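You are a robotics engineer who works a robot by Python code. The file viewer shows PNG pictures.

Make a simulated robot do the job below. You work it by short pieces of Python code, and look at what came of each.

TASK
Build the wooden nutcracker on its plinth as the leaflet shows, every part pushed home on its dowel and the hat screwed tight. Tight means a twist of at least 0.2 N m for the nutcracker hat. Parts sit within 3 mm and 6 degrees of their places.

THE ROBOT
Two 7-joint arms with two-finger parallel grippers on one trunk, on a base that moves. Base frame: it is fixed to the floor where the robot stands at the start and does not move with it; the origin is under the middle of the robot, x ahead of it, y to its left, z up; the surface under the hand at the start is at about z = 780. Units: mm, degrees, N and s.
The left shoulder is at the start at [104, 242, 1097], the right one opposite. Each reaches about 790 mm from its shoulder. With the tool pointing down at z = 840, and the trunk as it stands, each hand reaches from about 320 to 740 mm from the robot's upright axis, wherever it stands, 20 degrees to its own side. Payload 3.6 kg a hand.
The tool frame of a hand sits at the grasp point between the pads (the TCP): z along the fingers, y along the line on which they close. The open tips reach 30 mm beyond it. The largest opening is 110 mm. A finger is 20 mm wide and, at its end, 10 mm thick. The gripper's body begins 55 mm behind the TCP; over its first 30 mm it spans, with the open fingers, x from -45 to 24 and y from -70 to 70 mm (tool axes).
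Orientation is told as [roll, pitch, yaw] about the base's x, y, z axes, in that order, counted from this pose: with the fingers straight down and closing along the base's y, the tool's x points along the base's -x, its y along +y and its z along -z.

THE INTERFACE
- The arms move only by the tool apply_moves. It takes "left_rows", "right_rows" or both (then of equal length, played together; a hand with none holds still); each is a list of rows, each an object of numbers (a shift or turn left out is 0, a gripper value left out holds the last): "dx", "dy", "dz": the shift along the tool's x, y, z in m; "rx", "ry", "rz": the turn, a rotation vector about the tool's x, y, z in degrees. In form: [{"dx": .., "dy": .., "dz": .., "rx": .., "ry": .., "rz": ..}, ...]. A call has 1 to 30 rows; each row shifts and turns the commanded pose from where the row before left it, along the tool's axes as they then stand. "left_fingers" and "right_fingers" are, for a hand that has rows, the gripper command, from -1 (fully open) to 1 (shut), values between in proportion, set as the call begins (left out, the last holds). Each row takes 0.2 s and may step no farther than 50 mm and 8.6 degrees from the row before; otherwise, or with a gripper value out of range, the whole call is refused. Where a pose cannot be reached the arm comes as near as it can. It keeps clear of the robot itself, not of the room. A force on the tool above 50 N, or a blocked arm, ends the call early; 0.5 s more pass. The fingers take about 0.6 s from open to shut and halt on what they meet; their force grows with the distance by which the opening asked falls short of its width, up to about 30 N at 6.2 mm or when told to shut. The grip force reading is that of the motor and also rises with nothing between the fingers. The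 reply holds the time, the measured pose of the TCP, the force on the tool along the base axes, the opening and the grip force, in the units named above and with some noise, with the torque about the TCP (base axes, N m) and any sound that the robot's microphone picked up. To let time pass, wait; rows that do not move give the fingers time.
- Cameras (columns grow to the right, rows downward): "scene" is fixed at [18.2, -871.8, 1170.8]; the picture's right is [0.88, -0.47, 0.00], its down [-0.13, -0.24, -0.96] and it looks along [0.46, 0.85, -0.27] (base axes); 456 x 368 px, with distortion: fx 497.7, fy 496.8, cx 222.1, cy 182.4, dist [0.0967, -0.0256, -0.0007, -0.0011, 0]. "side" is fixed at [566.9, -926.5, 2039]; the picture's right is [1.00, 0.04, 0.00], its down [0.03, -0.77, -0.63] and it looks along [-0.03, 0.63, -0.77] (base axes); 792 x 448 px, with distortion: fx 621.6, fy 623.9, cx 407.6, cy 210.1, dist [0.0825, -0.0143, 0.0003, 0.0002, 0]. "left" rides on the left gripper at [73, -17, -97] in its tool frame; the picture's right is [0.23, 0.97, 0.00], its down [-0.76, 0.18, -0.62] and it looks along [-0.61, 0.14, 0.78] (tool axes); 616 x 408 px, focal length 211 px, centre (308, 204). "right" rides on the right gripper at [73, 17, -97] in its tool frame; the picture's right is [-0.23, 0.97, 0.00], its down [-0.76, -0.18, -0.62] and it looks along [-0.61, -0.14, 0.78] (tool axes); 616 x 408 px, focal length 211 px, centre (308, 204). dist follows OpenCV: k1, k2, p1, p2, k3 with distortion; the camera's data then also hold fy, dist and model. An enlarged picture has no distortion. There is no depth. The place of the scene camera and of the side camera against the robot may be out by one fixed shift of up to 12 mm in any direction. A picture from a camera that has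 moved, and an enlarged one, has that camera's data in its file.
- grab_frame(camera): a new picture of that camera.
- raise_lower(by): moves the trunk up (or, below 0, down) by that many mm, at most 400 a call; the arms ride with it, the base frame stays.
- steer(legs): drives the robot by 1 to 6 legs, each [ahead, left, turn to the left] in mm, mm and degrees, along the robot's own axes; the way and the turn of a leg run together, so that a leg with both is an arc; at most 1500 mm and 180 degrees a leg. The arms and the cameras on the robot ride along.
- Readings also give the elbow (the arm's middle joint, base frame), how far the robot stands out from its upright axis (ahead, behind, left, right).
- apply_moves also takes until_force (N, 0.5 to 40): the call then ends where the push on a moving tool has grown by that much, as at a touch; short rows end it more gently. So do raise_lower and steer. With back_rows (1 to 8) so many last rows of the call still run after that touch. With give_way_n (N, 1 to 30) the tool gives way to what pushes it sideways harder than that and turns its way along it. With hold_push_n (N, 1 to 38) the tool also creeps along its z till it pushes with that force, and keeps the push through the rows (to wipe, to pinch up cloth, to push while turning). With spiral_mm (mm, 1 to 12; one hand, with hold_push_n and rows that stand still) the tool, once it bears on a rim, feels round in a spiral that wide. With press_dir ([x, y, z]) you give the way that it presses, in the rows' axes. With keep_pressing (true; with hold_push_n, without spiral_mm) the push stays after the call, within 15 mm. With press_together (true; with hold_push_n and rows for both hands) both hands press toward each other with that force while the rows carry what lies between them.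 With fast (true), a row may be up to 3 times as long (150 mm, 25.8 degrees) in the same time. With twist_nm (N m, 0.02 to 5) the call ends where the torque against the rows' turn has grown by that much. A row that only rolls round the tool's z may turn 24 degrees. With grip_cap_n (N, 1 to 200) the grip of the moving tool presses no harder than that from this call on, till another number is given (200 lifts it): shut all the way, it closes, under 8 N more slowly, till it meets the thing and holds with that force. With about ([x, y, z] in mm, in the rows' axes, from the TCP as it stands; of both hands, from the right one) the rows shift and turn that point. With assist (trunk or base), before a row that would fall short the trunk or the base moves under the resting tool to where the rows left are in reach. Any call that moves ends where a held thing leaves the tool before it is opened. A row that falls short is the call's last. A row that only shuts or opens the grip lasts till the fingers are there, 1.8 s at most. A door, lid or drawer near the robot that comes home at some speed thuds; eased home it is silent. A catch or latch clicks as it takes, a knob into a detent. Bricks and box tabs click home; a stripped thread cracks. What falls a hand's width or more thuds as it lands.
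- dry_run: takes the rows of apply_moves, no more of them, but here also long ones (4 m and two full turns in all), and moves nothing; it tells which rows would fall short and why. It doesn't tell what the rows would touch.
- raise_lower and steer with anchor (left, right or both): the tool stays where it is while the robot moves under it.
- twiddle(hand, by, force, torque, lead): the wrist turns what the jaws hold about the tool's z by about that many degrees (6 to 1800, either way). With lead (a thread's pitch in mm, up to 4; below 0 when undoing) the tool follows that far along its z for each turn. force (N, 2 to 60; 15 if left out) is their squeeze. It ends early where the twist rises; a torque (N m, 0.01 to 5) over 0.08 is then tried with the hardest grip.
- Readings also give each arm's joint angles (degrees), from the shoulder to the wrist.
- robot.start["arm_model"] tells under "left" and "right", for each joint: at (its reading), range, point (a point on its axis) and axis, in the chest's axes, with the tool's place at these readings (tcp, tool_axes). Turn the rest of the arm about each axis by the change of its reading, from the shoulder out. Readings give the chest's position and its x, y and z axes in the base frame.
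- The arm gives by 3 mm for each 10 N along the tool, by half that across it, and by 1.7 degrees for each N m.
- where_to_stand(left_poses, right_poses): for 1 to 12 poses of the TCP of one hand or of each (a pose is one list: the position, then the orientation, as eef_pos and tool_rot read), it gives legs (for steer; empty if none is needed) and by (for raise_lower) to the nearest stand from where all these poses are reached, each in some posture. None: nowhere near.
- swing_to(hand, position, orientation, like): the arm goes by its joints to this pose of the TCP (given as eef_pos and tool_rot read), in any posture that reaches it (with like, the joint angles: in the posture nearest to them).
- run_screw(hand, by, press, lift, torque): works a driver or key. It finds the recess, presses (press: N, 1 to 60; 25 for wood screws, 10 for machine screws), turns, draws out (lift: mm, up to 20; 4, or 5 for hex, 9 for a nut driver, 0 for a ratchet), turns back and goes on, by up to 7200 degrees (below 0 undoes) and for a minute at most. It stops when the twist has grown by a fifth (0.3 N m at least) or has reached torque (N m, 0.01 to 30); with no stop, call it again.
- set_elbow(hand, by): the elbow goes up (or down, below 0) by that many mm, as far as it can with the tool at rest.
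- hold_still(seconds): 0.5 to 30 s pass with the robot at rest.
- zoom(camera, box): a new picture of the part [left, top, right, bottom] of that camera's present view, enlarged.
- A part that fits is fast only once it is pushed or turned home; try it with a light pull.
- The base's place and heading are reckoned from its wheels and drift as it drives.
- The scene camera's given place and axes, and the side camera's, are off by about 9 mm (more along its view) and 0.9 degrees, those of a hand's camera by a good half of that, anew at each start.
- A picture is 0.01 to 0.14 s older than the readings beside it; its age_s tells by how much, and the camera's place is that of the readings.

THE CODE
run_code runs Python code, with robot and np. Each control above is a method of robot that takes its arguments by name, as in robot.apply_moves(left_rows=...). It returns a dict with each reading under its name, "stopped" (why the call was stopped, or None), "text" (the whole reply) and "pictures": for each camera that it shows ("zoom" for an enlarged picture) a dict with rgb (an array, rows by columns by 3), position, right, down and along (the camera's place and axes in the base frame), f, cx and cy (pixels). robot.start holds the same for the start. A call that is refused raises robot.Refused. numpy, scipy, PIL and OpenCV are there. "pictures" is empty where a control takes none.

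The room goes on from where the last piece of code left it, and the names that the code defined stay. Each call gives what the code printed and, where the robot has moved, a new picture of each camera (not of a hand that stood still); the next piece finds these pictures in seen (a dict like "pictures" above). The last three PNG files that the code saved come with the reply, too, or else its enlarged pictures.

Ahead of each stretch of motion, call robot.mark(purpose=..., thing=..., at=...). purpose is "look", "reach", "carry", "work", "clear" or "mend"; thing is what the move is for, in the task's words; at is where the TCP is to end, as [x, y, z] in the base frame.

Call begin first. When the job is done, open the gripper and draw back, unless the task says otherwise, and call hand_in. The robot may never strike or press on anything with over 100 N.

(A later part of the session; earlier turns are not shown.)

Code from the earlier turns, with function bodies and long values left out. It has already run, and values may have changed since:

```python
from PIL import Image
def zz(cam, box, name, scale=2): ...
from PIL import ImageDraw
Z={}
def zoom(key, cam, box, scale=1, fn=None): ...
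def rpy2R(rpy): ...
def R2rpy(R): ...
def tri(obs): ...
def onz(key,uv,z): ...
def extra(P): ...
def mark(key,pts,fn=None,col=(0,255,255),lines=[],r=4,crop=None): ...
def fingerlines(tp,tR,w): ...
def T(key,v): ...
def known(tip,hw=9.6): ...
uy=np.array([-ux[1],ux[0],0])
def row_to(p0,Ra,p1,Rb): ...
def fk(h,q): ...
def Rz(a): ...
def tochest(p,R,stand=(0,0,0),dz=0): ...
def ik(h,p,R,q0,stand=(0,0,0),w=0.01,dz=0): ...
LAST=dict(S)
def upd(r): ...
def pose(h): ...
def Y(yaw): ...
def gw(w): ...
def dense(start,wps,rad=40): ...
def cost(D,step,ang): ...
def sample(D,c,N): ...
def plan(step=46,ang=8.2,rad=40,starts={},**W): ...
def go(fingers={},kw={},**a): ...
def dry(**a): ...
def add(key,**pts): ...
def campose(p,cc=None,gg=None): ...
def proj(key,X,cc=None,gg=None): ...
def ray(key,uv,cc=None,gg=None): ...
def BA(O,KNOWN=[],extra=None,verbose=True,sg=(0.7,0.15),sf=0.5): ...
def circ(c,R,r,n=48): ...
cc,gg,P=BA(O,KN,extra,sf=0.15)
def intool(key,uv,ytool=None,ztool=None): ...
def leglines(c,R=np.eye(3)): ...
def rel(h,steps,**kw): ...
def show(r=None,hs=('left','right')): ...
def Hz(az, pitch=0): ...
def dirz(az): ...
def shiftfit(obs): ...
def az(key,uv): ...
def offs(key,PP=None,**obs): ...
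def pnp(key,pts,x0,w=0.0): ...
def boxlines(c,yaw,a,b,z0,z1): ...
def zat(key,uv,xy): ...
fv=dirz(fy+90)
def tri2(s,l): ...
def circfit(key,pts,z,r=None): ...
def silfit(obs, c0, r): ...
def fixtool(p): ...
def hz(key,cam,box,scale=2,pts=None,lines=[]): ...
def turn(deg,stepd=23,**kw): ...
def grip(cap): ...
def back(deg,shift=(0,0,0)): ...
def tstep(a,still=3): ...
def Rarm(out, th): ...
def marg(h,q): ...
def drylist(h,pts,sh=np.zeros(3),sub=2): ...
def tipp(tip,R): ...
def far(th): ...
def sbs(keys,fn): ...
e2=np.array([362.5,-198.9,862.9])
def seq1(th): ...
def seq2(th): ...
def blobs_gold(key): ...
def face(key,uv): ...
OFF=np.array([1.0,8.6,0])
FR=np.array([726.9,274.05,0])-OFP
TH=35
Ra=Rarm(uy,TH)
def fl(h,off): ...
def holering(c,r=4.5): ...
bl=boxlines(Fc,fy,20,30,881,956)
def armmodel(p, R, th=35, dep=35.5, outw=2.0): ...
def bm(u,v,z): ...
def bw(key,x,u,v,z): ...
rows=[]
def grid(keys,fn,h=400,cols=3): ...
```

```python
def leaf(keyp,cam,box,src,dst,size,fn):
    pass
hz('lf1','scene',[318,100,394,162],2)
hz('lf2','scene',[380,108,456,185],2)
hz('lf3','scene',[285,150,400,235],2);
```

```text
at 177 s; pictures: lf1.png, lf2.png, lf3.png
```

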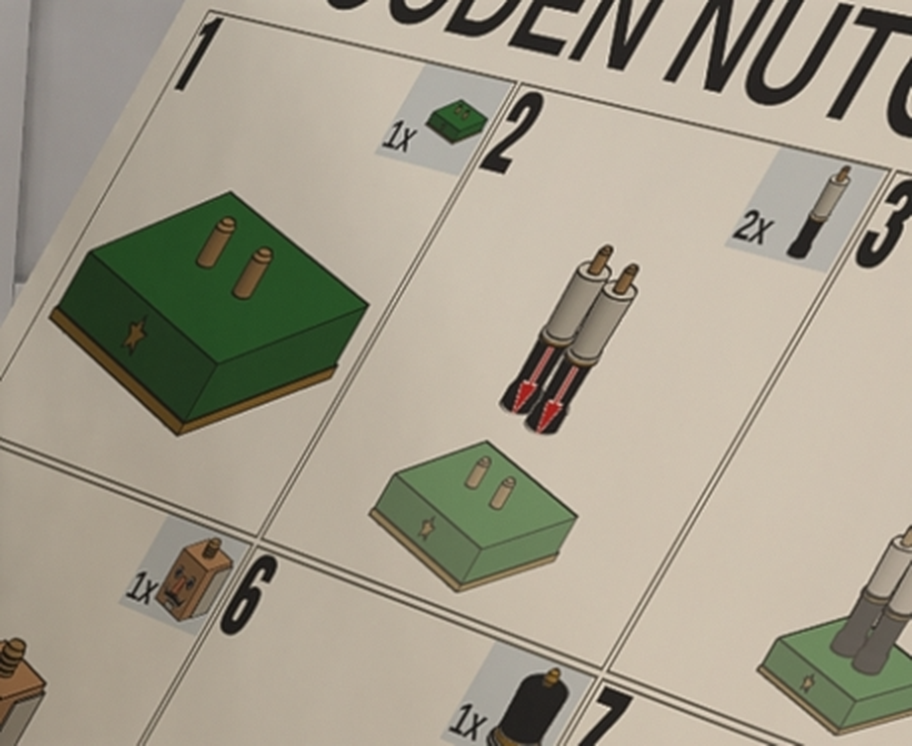

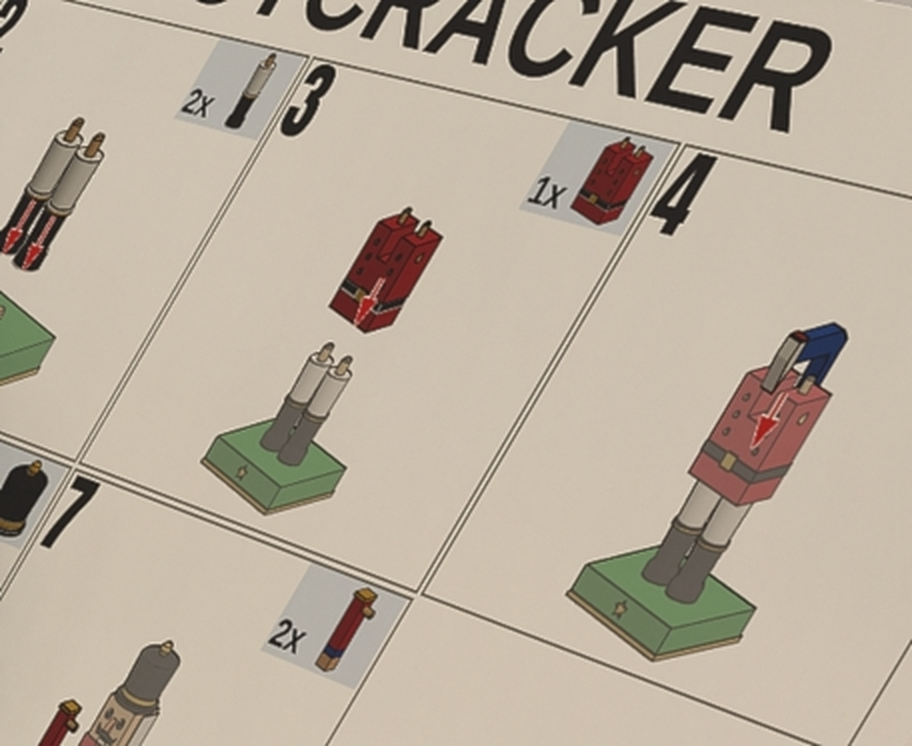

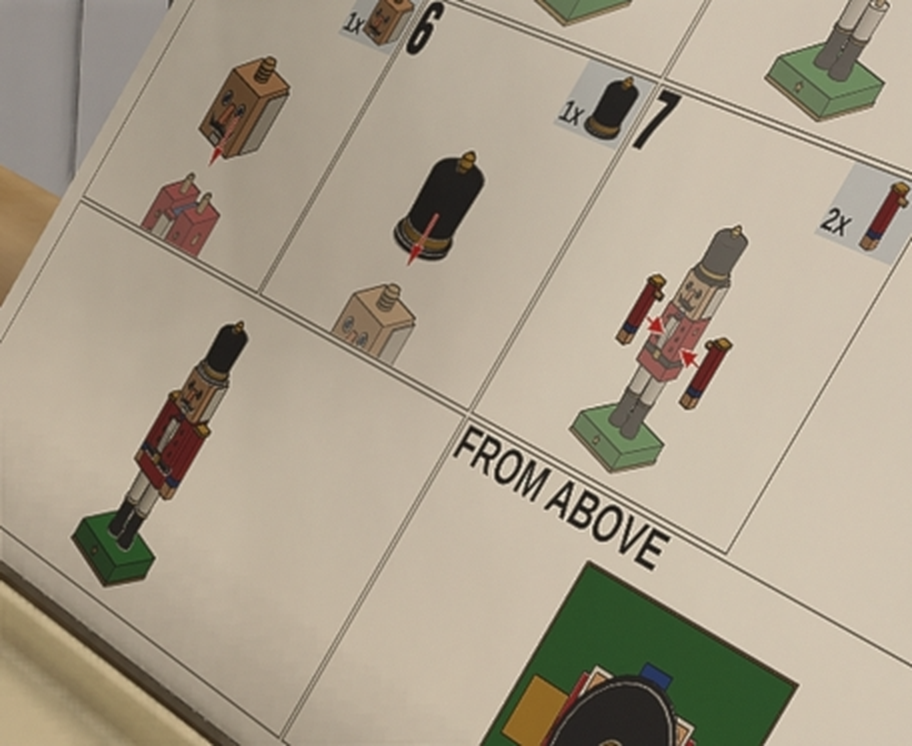

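```python
def rel2(L_,R_,**kw):
    rows={}
    for h,steps in(('left',L_),('right',R_)):
        p,R=pose(h); rows[h+'_rows']=[dict(zip(('dx','dy','dz'),map(float,R.T@np.array(s,float)/1000))) for s in steps]
    r=upd(robot.apply_moves(**rows,**kw)); show(r); print([l for l in r['text'].split('\n') if 'mean' in l]); return r
z3=np.zeros(3)
robot.mark(purpose='work',thing='first arm: push it home',at=[float(v) for v in pose('right')[0]+2*fv])
r=rel2([-1.1*fv]*5+[z3]*4,[1.4*fv]*5+[z3]*4)
hz('k_l3','left',[225,115,285,175],2)
hz('k_l4','left',[230,175,290,245],2)
hz('j_sc','scene',[218,95,293,190],2);
```

```text
>> stops so far: 1
left [685.2, 274.5, 898.8] [-110.2, -88.9, 100.8] F [-1.0, 11.1, 0.9] T [-0.19, 0.11, 0.25] w 59.7 29.9 q [63, -15, -90, 77, -11, -98, 120]
right [716.5, 208.7, 946.9] [-0.5, -34.3, 79.8] F [-2.2, -13.2, 1.8] T [-0.17, 0.01, 0.12] w 16.6 29.5 q [76, 54, -50, 94, -112, 100, 104]
['left_mean force: [-1.36, 10.46, 0.09]', 'right_mean force: [-1.64, -13.64, 1.55]']
at 179 s; pictures: scene, left, side, k_l3.png, k_l4.png, j_sc.png
```

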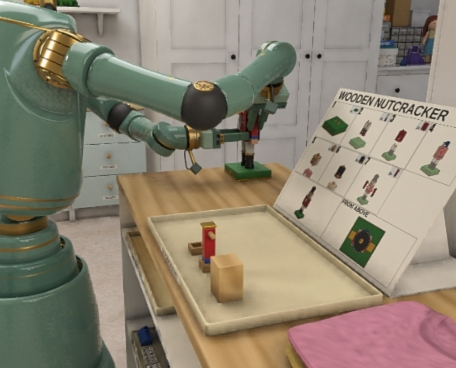

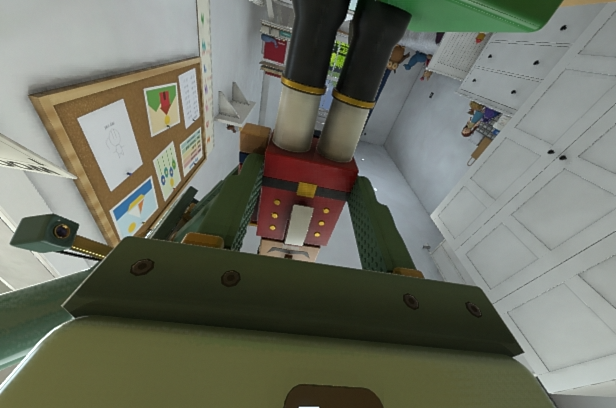

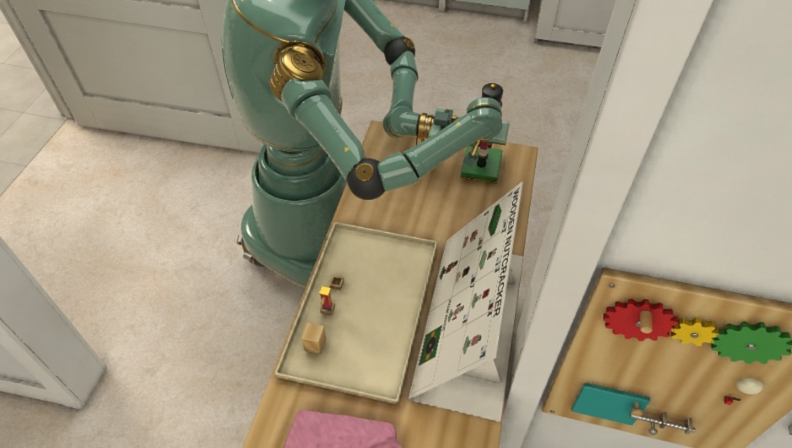

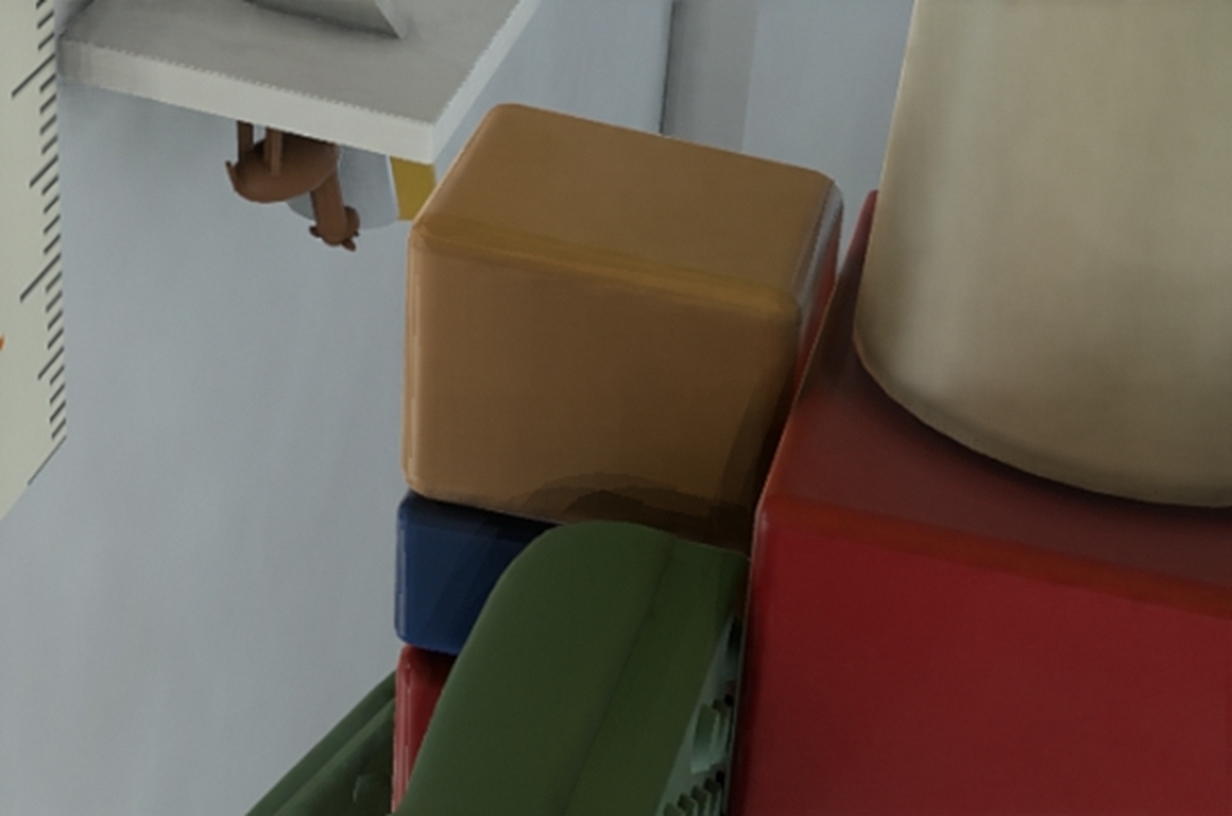

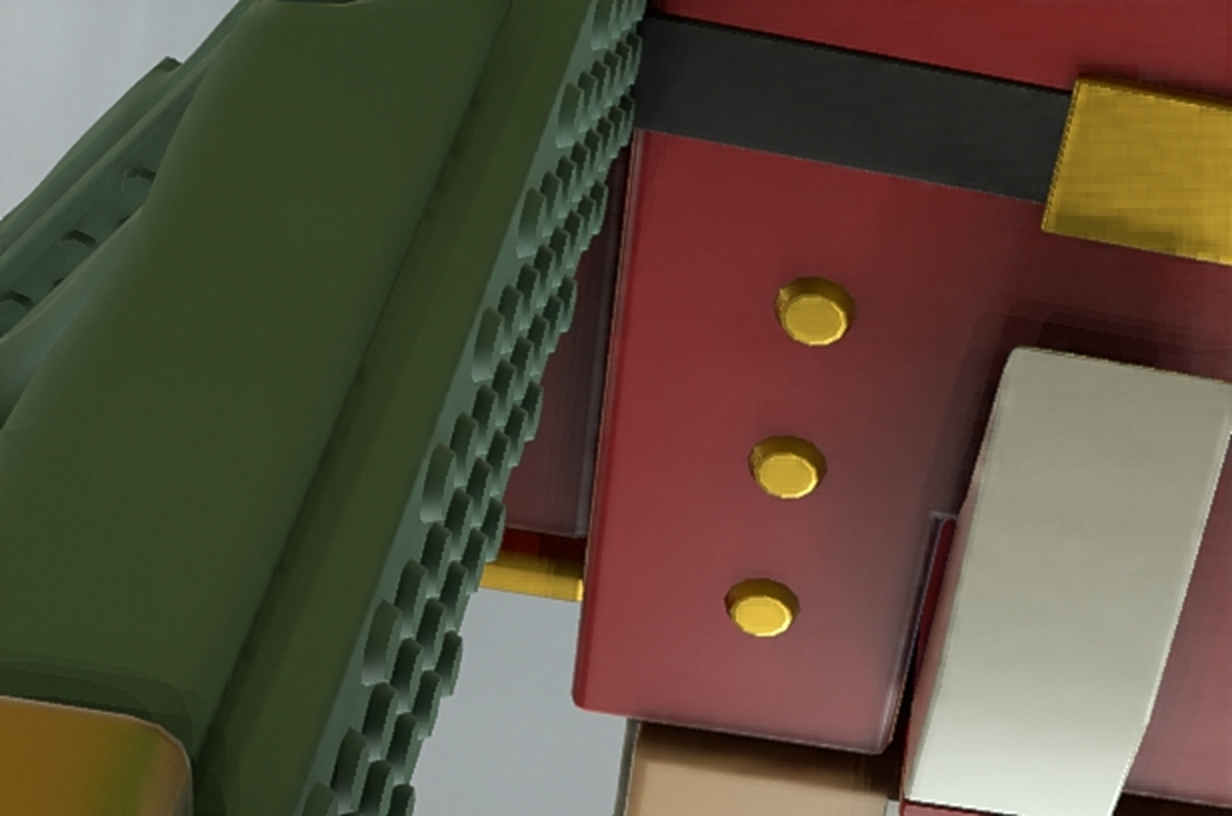

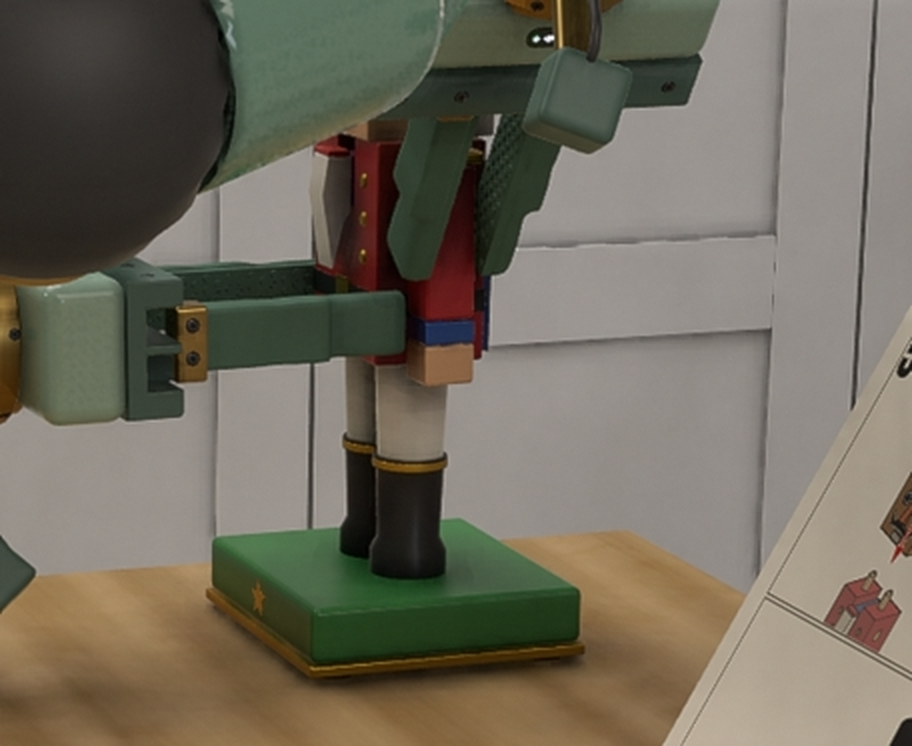

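```python
r=rel2([-1.0*fv]*4+[z3]*4,[0.9*fv]*4+[z3]*4)
hz('k_l3','left',[225,115,285,175],2)
hz('j_r','right',[260,115,360,255],2)
hz('j_sc','scene',[218,95,293,190],2);
```

```text
>> stops so far: 1
left [685.5, 274.2, 898.9] [-114.4, -88.5, 105.5] F [0.4, 19.2, 2.0] T [-0.44, 0.01, 0.49] w 59.7 29.6 q [62, -16, -90, 76, -11, -99, 120]
right [717.6, 208.2, 947.1] [-0.5, -34.0, 79.8] F [-3.5, -22.4, 2.2] T [-0.34, 0.04, 0.14] w 16.8 30.3 q [76, 54, -50, 94, -112, 101, 104]
['left_mean force: [0.63, 19.32, 1.4]', 'right_mean force: [-2.79, -22.47, 1.97]']
at 181 s; pictures: scene, left, side, k_l3.png, j_r.png, j_sc.png
```

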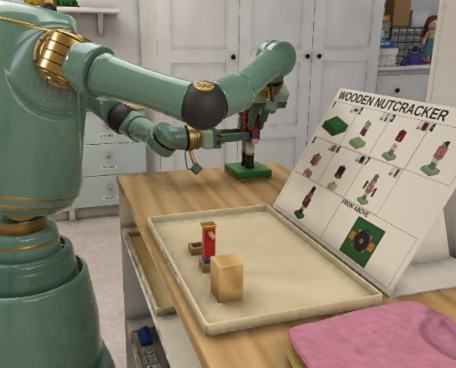

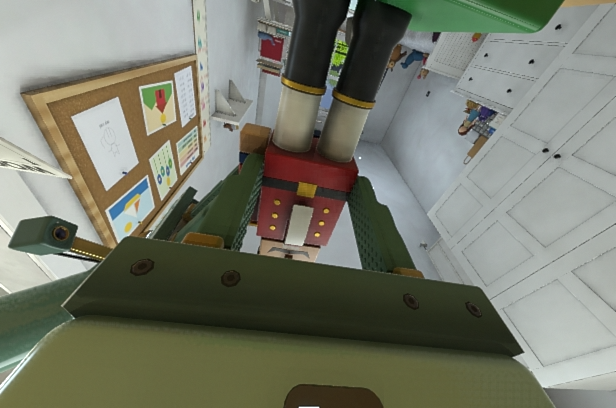

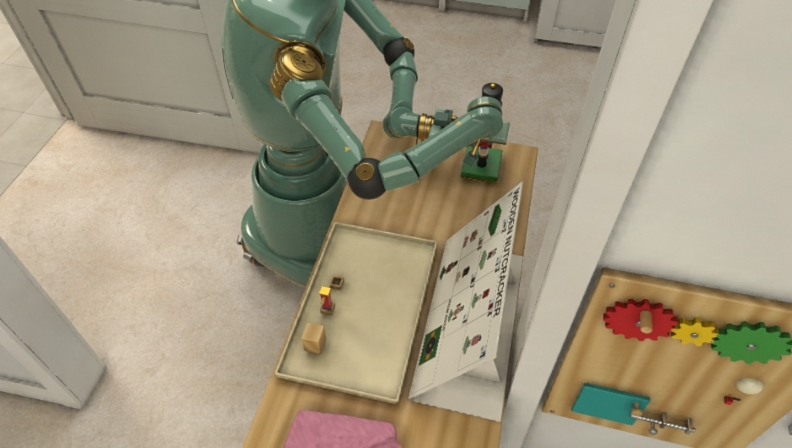

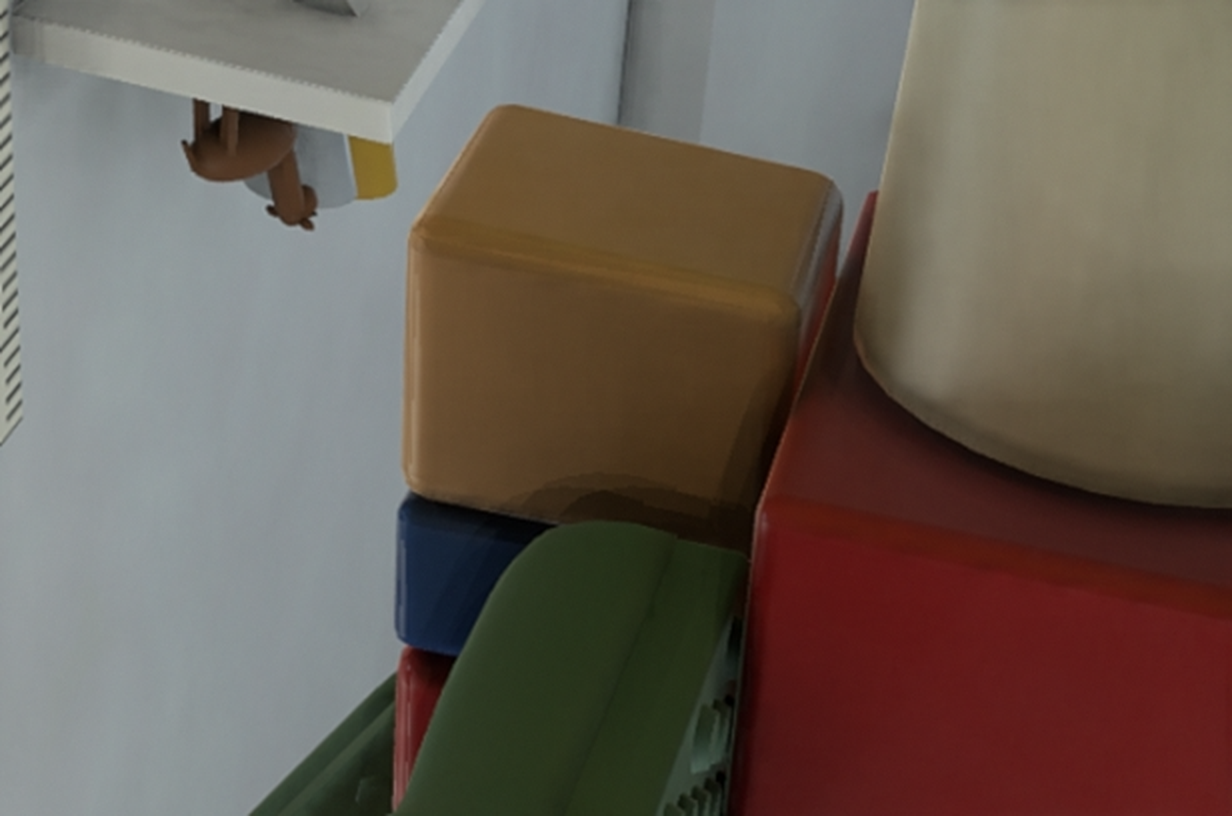

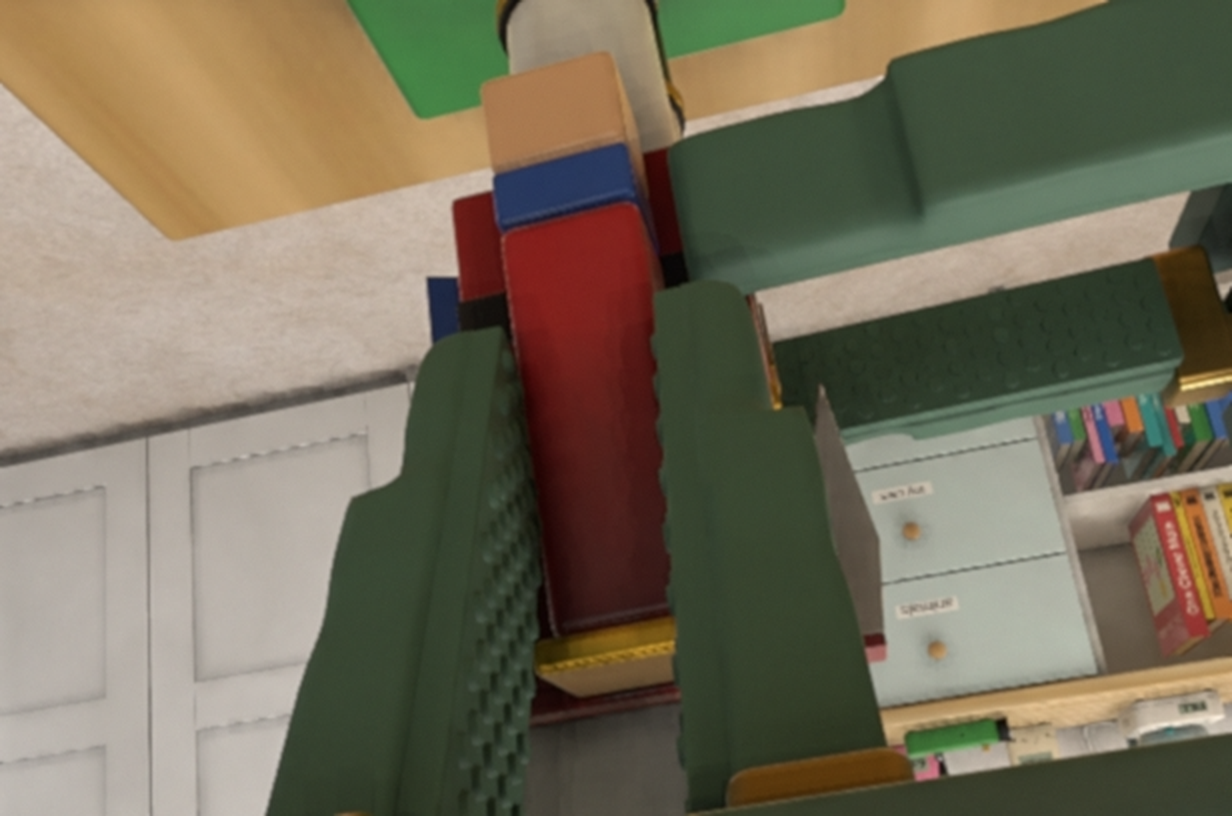

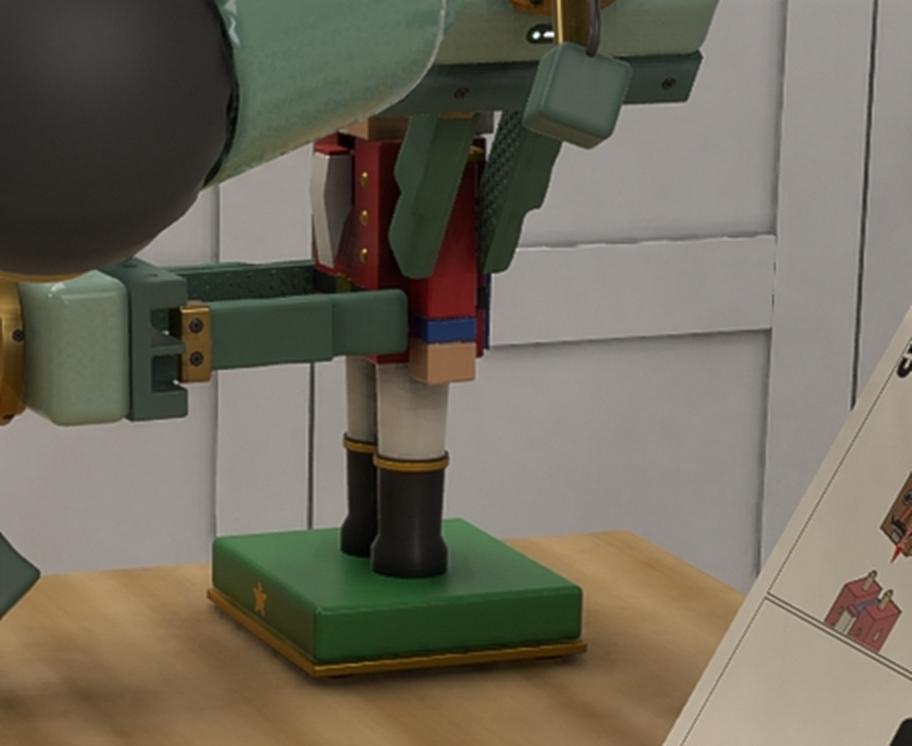

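```python
r=rel2([2.5*fv]*3,[-2.75*fv]*3)
robot.mark(purpose='clear',thing='first arm',at=[float(v) for v in pose('right')[0]-60*pose('right')[1][:,2]])
if abs(LAST['right_ft_force'][1])<5:
    r=upd(robot.apply_moves(right_rows=[{}],right_fingers=gw(32))); show(r)
hz('k_l3','left',[225,115,285,175],2)
hz('j_r','right',[260,115,360,255],2)
hz('j_sc','scene',[218,95,293,190],2);
```

```text
>> stops so far: 1
left [685.4, 274.5, 898.7] [-111.7, -89.3, 101.7] F [0.9, 0.0, -2.2] T [0.1, 0.04, 0.04] w 59.7 30.6 q [63, -15, -90, 77, -11, -98, 119]
right [716.9, 207.2, 946.0] [-0.1, -34.6, 79.8] F [-1.4, -2.2, 0.1] T [-0.1, 0.08, 0.01] w 16.8 29.9 q [76, 54, -50, 93, -111, 100, 103]
[]
  >> stops so far: 1
left [685.3, 274.6, 898.7] [-108.7, -89.2, 98.5] F [0.6, -1.0, -2.0] T [0.0, 0.1, -0.01] w 59.7 29.8 q [63, -15, -90, 77, -11, -98, 119]
right [716.9, 207.8, 945.9] [-0.1, -35.0, 79.7] F [0.3, 0.4, -0.3] T [-0.03, 0.01, 0.03] w 31.7 0.1 q [75, 54, -50, 94, -111, 100, 103]
at 182 s; pictures: scene, right, left, side, k_l3.png, j_r.png, j_sc.png
```

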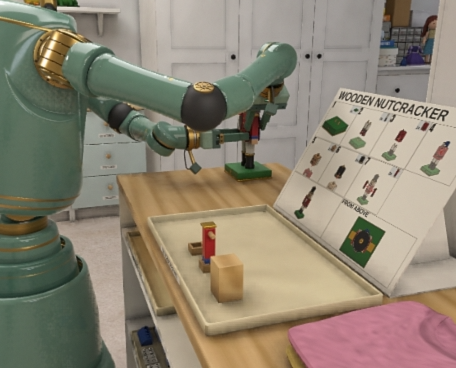

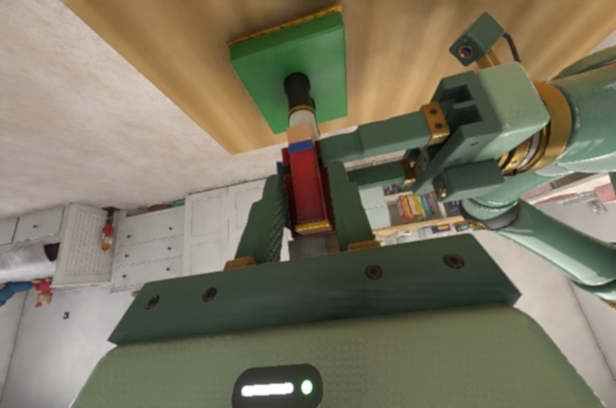

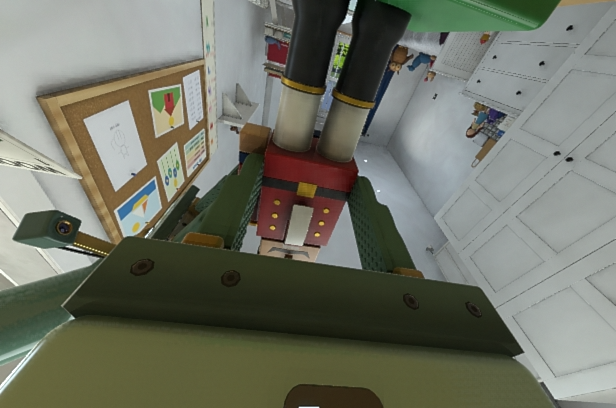

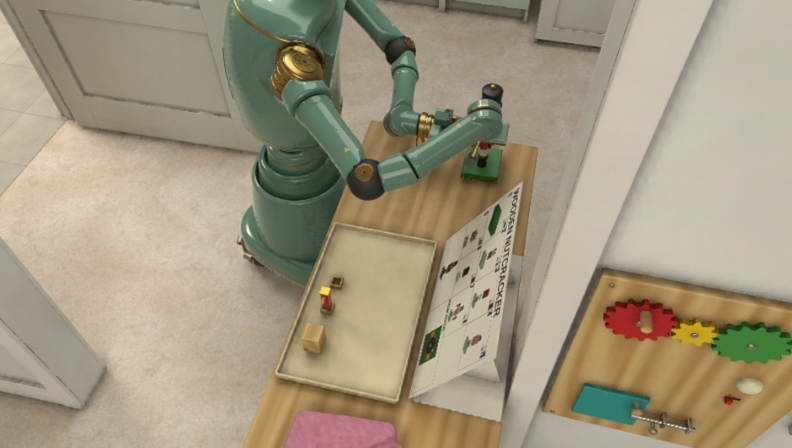

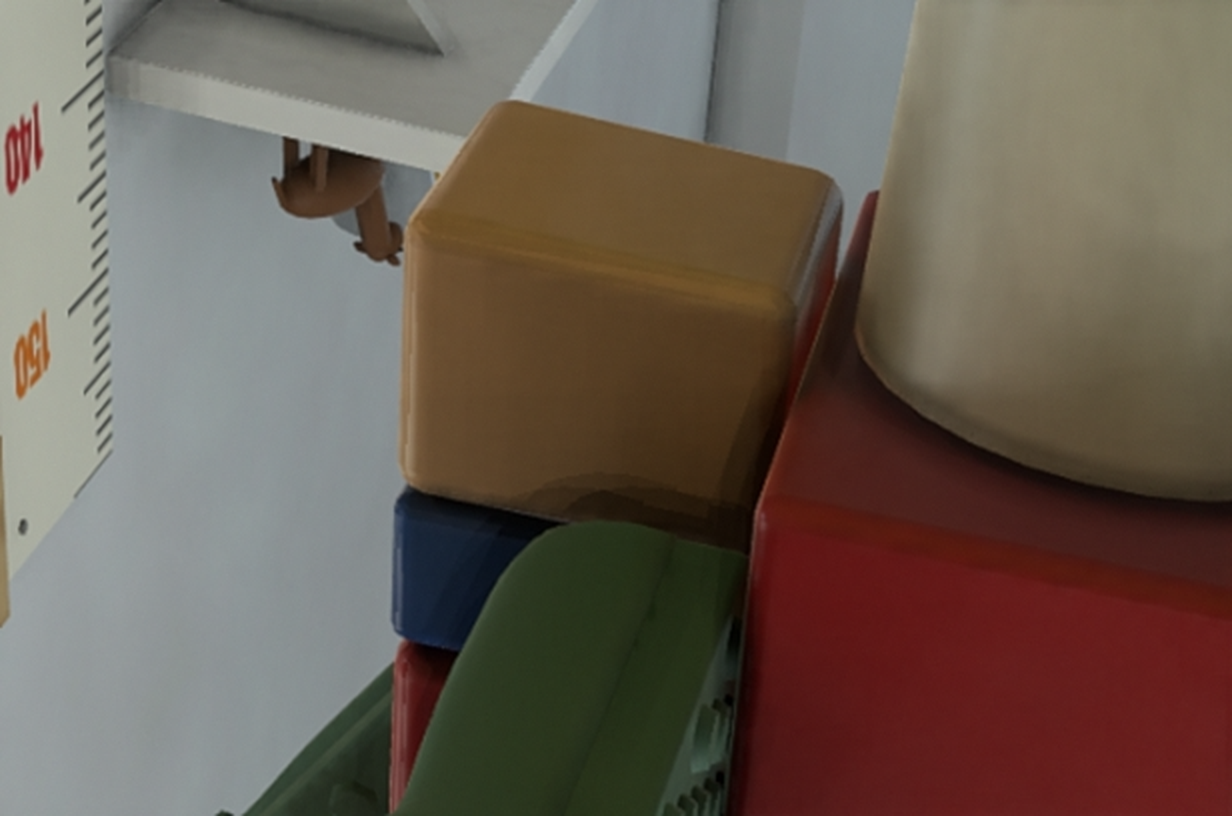

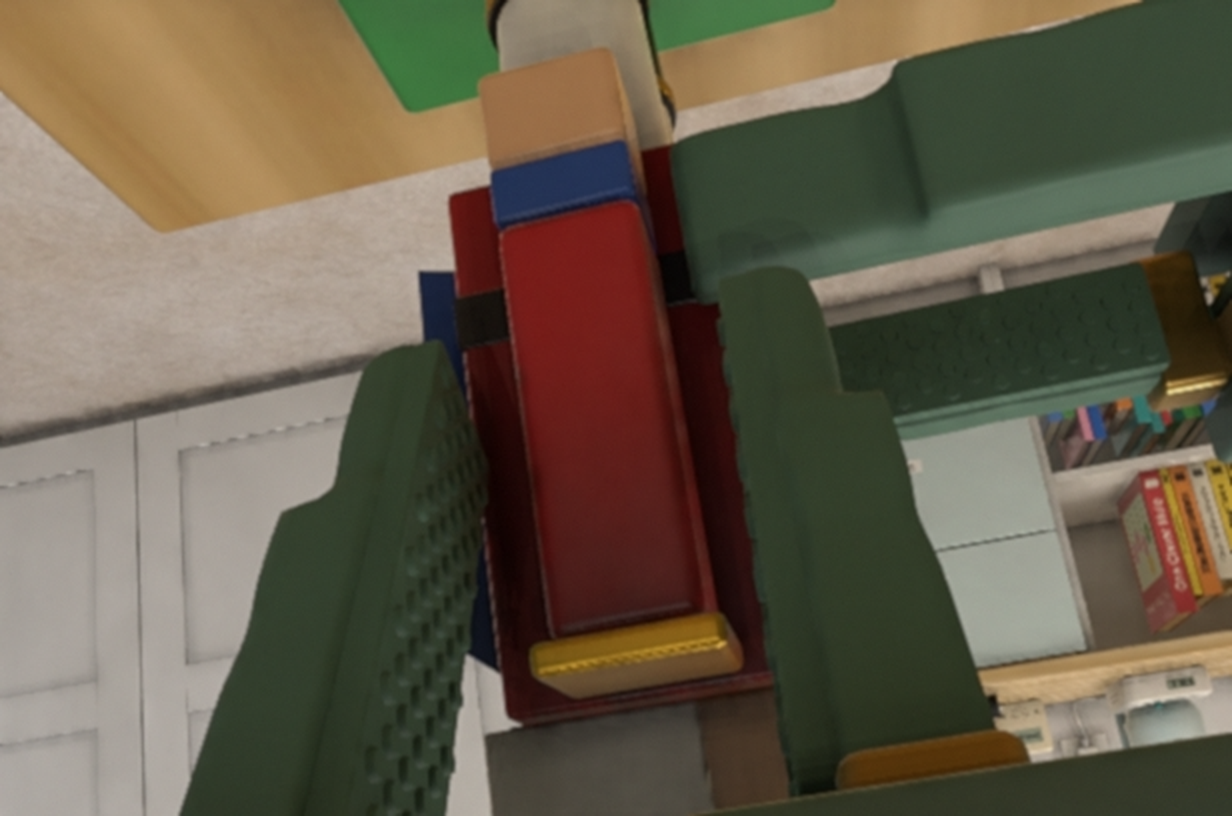

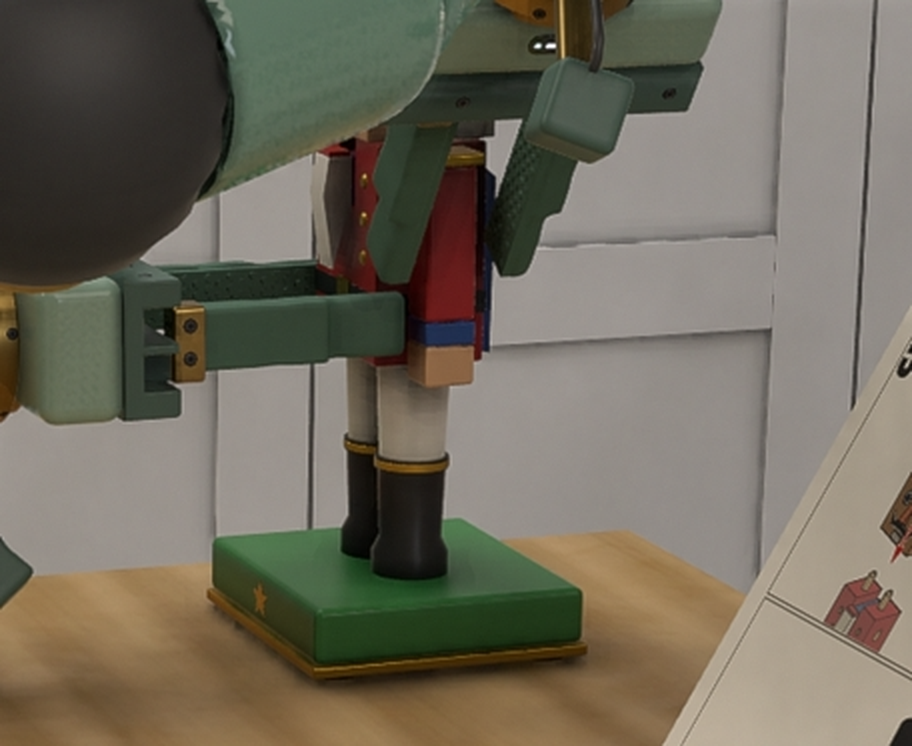

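```python
p,R=pose('right'); SEAT1=(p.copy(),R.copy())
t2=e2-OFF+[0,0,-35.5]+2.0*uy+[-0.4,0,0]; g2=tipp(t2,Ra)
W=[(p-70*R[:,2],R),(np.array([540,20,1000.]),Y(-190)),tipp(t2-75*Ra[:,2],Ra),g2]
dry(right=W,rad=30)
robot.mark(purpose='reach',thing='second arm',at=[float(x) for x in g2[0]])
r=go(right=W,rad=30,fingers={'right':gw(36)})
A2=[P[n] for n in ['a2mm','a2pm','a2mp','a2pp']]
hz('sc1','scene',[175,190,250,280],2,pts=A2,lines=fl('right',OFF))
hz('r1b','right',[238,105,372,255],2,pts=[q-OFF for q in A2]);
hz('h_sd','side',[445,75,535,190],2,lines=bl)
```

```text
29 every row is in reach
  >> stops so far: 1
right [364.5, -186.9, 850.9] [0.5, -35.1, -100.4] F [-0.4, -0.5, 0.2] T [-0.02, 0.02, -0.02] w 35.9 0.0 q [77, 121, -96, 123, -155, 85, -86]
at 189 s; pictures: scene, right, side, sc1.png, r1b.png, h_sd.png
```

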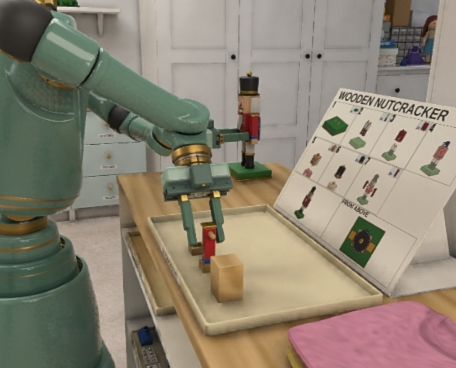

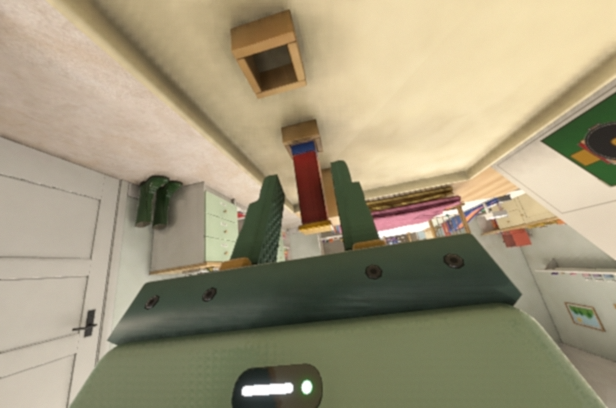

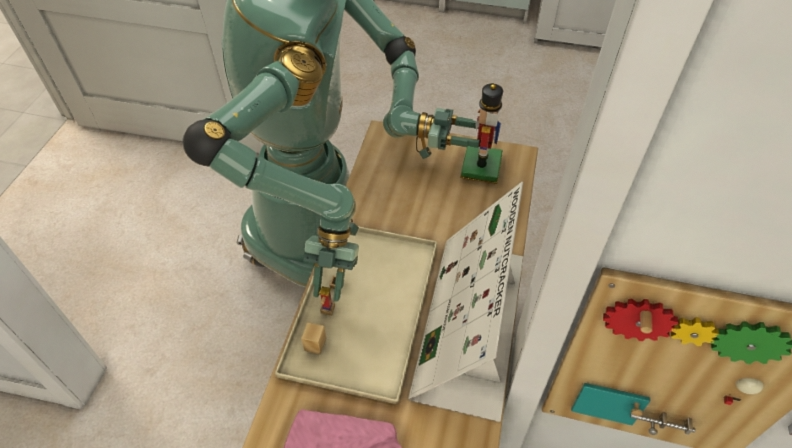

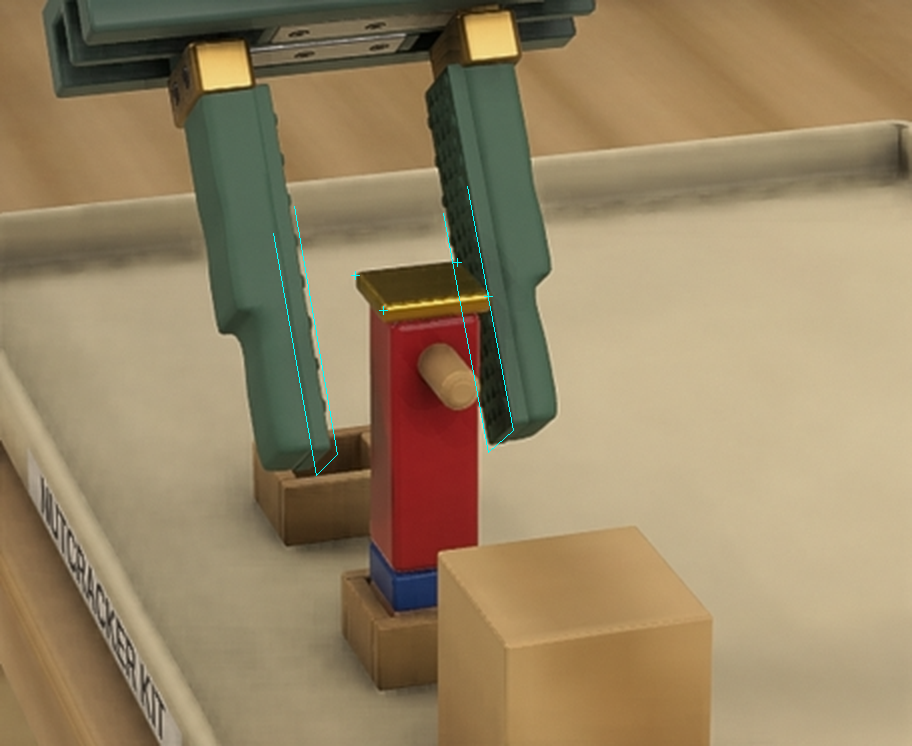

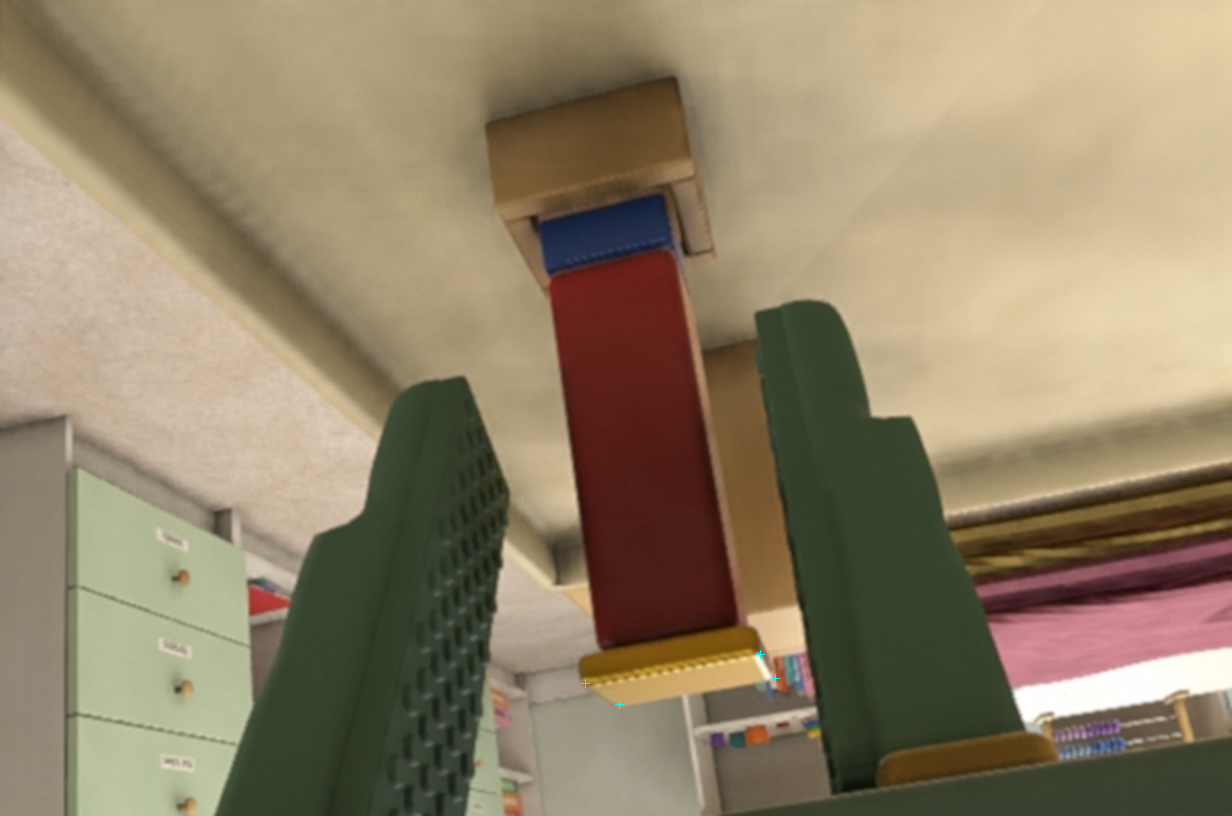

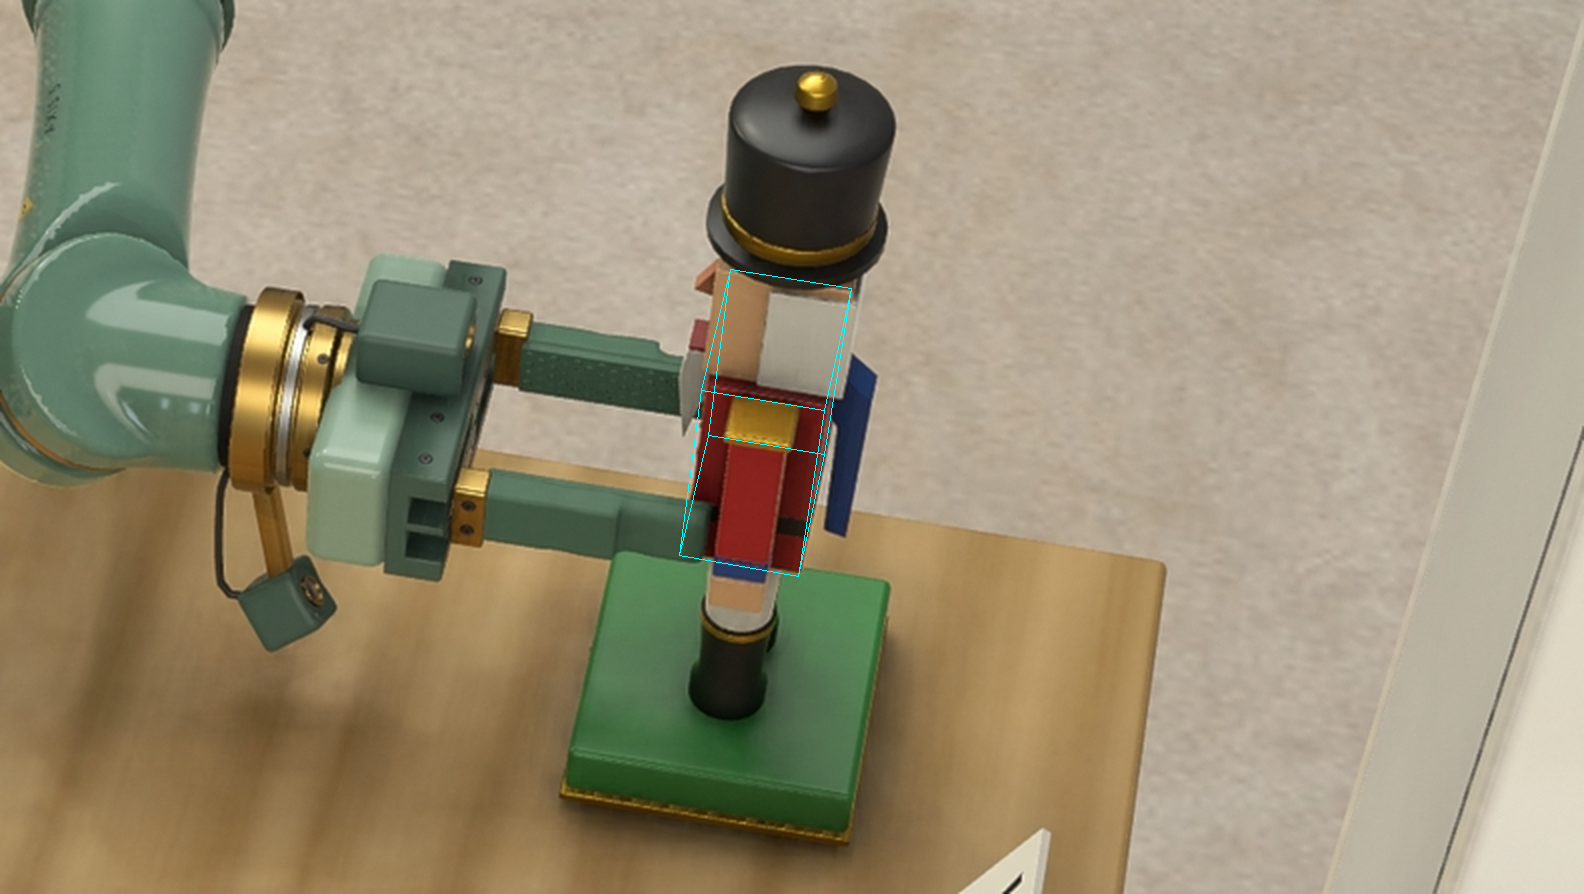

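```python
r=upd(robot.apply_moves(right_rows=[dict(dy=0.0012),{}],right_fingers=1)); show(r,['right'])
hz('r2b','right',[238,105,372,255],2)
sbs(['r2','r2b'],'c1.png')
p,R=pose('right'); Rf_=Rarm(fv,TH)
FR2=FR+np.array([0.8,0.6,0])
W=[(p+[0,0,55],R),(np.array([480,-90,935.]),Y(-100)),(np.array([560,60,1000.]),Y(-100))]+far(TH)[:3]+[tipp(FR2+76*fv+[0,0,935],Rf_),tipp(FR2+67*fv+[0,0,920.5],Rf_)]
dry(right=W,rad=35)
W2=[(p+[0,0,55],R),(np.array([500,-40,965.]),Rarm(uy,15))]+far(TH)[:3]+[tipp(FR2+76*fv+[0,0,935],Rf_),tipp(FR2+67*fv+[0,0,920.5],Rf_)]
dry(right=W2,rad=35)
hz('h_sc','scene',[218,70,293,190],2,lines=bl);
```

```text
>> stops so far: 1
right [365.0, -187.3, 851.1] [0.3, -35.0, -100.4] F [-1.2, 1.2, 2.0] T [-0.01, 0.01, -0.02] w 16.8 30.2 q [79, 121, -97, 123, -156, 86, -87]
21 every row is in reach
20 every row is in reach
at 190 s; pictures: scene, right, side, r2b.png, c1.png, h_sc.png
```

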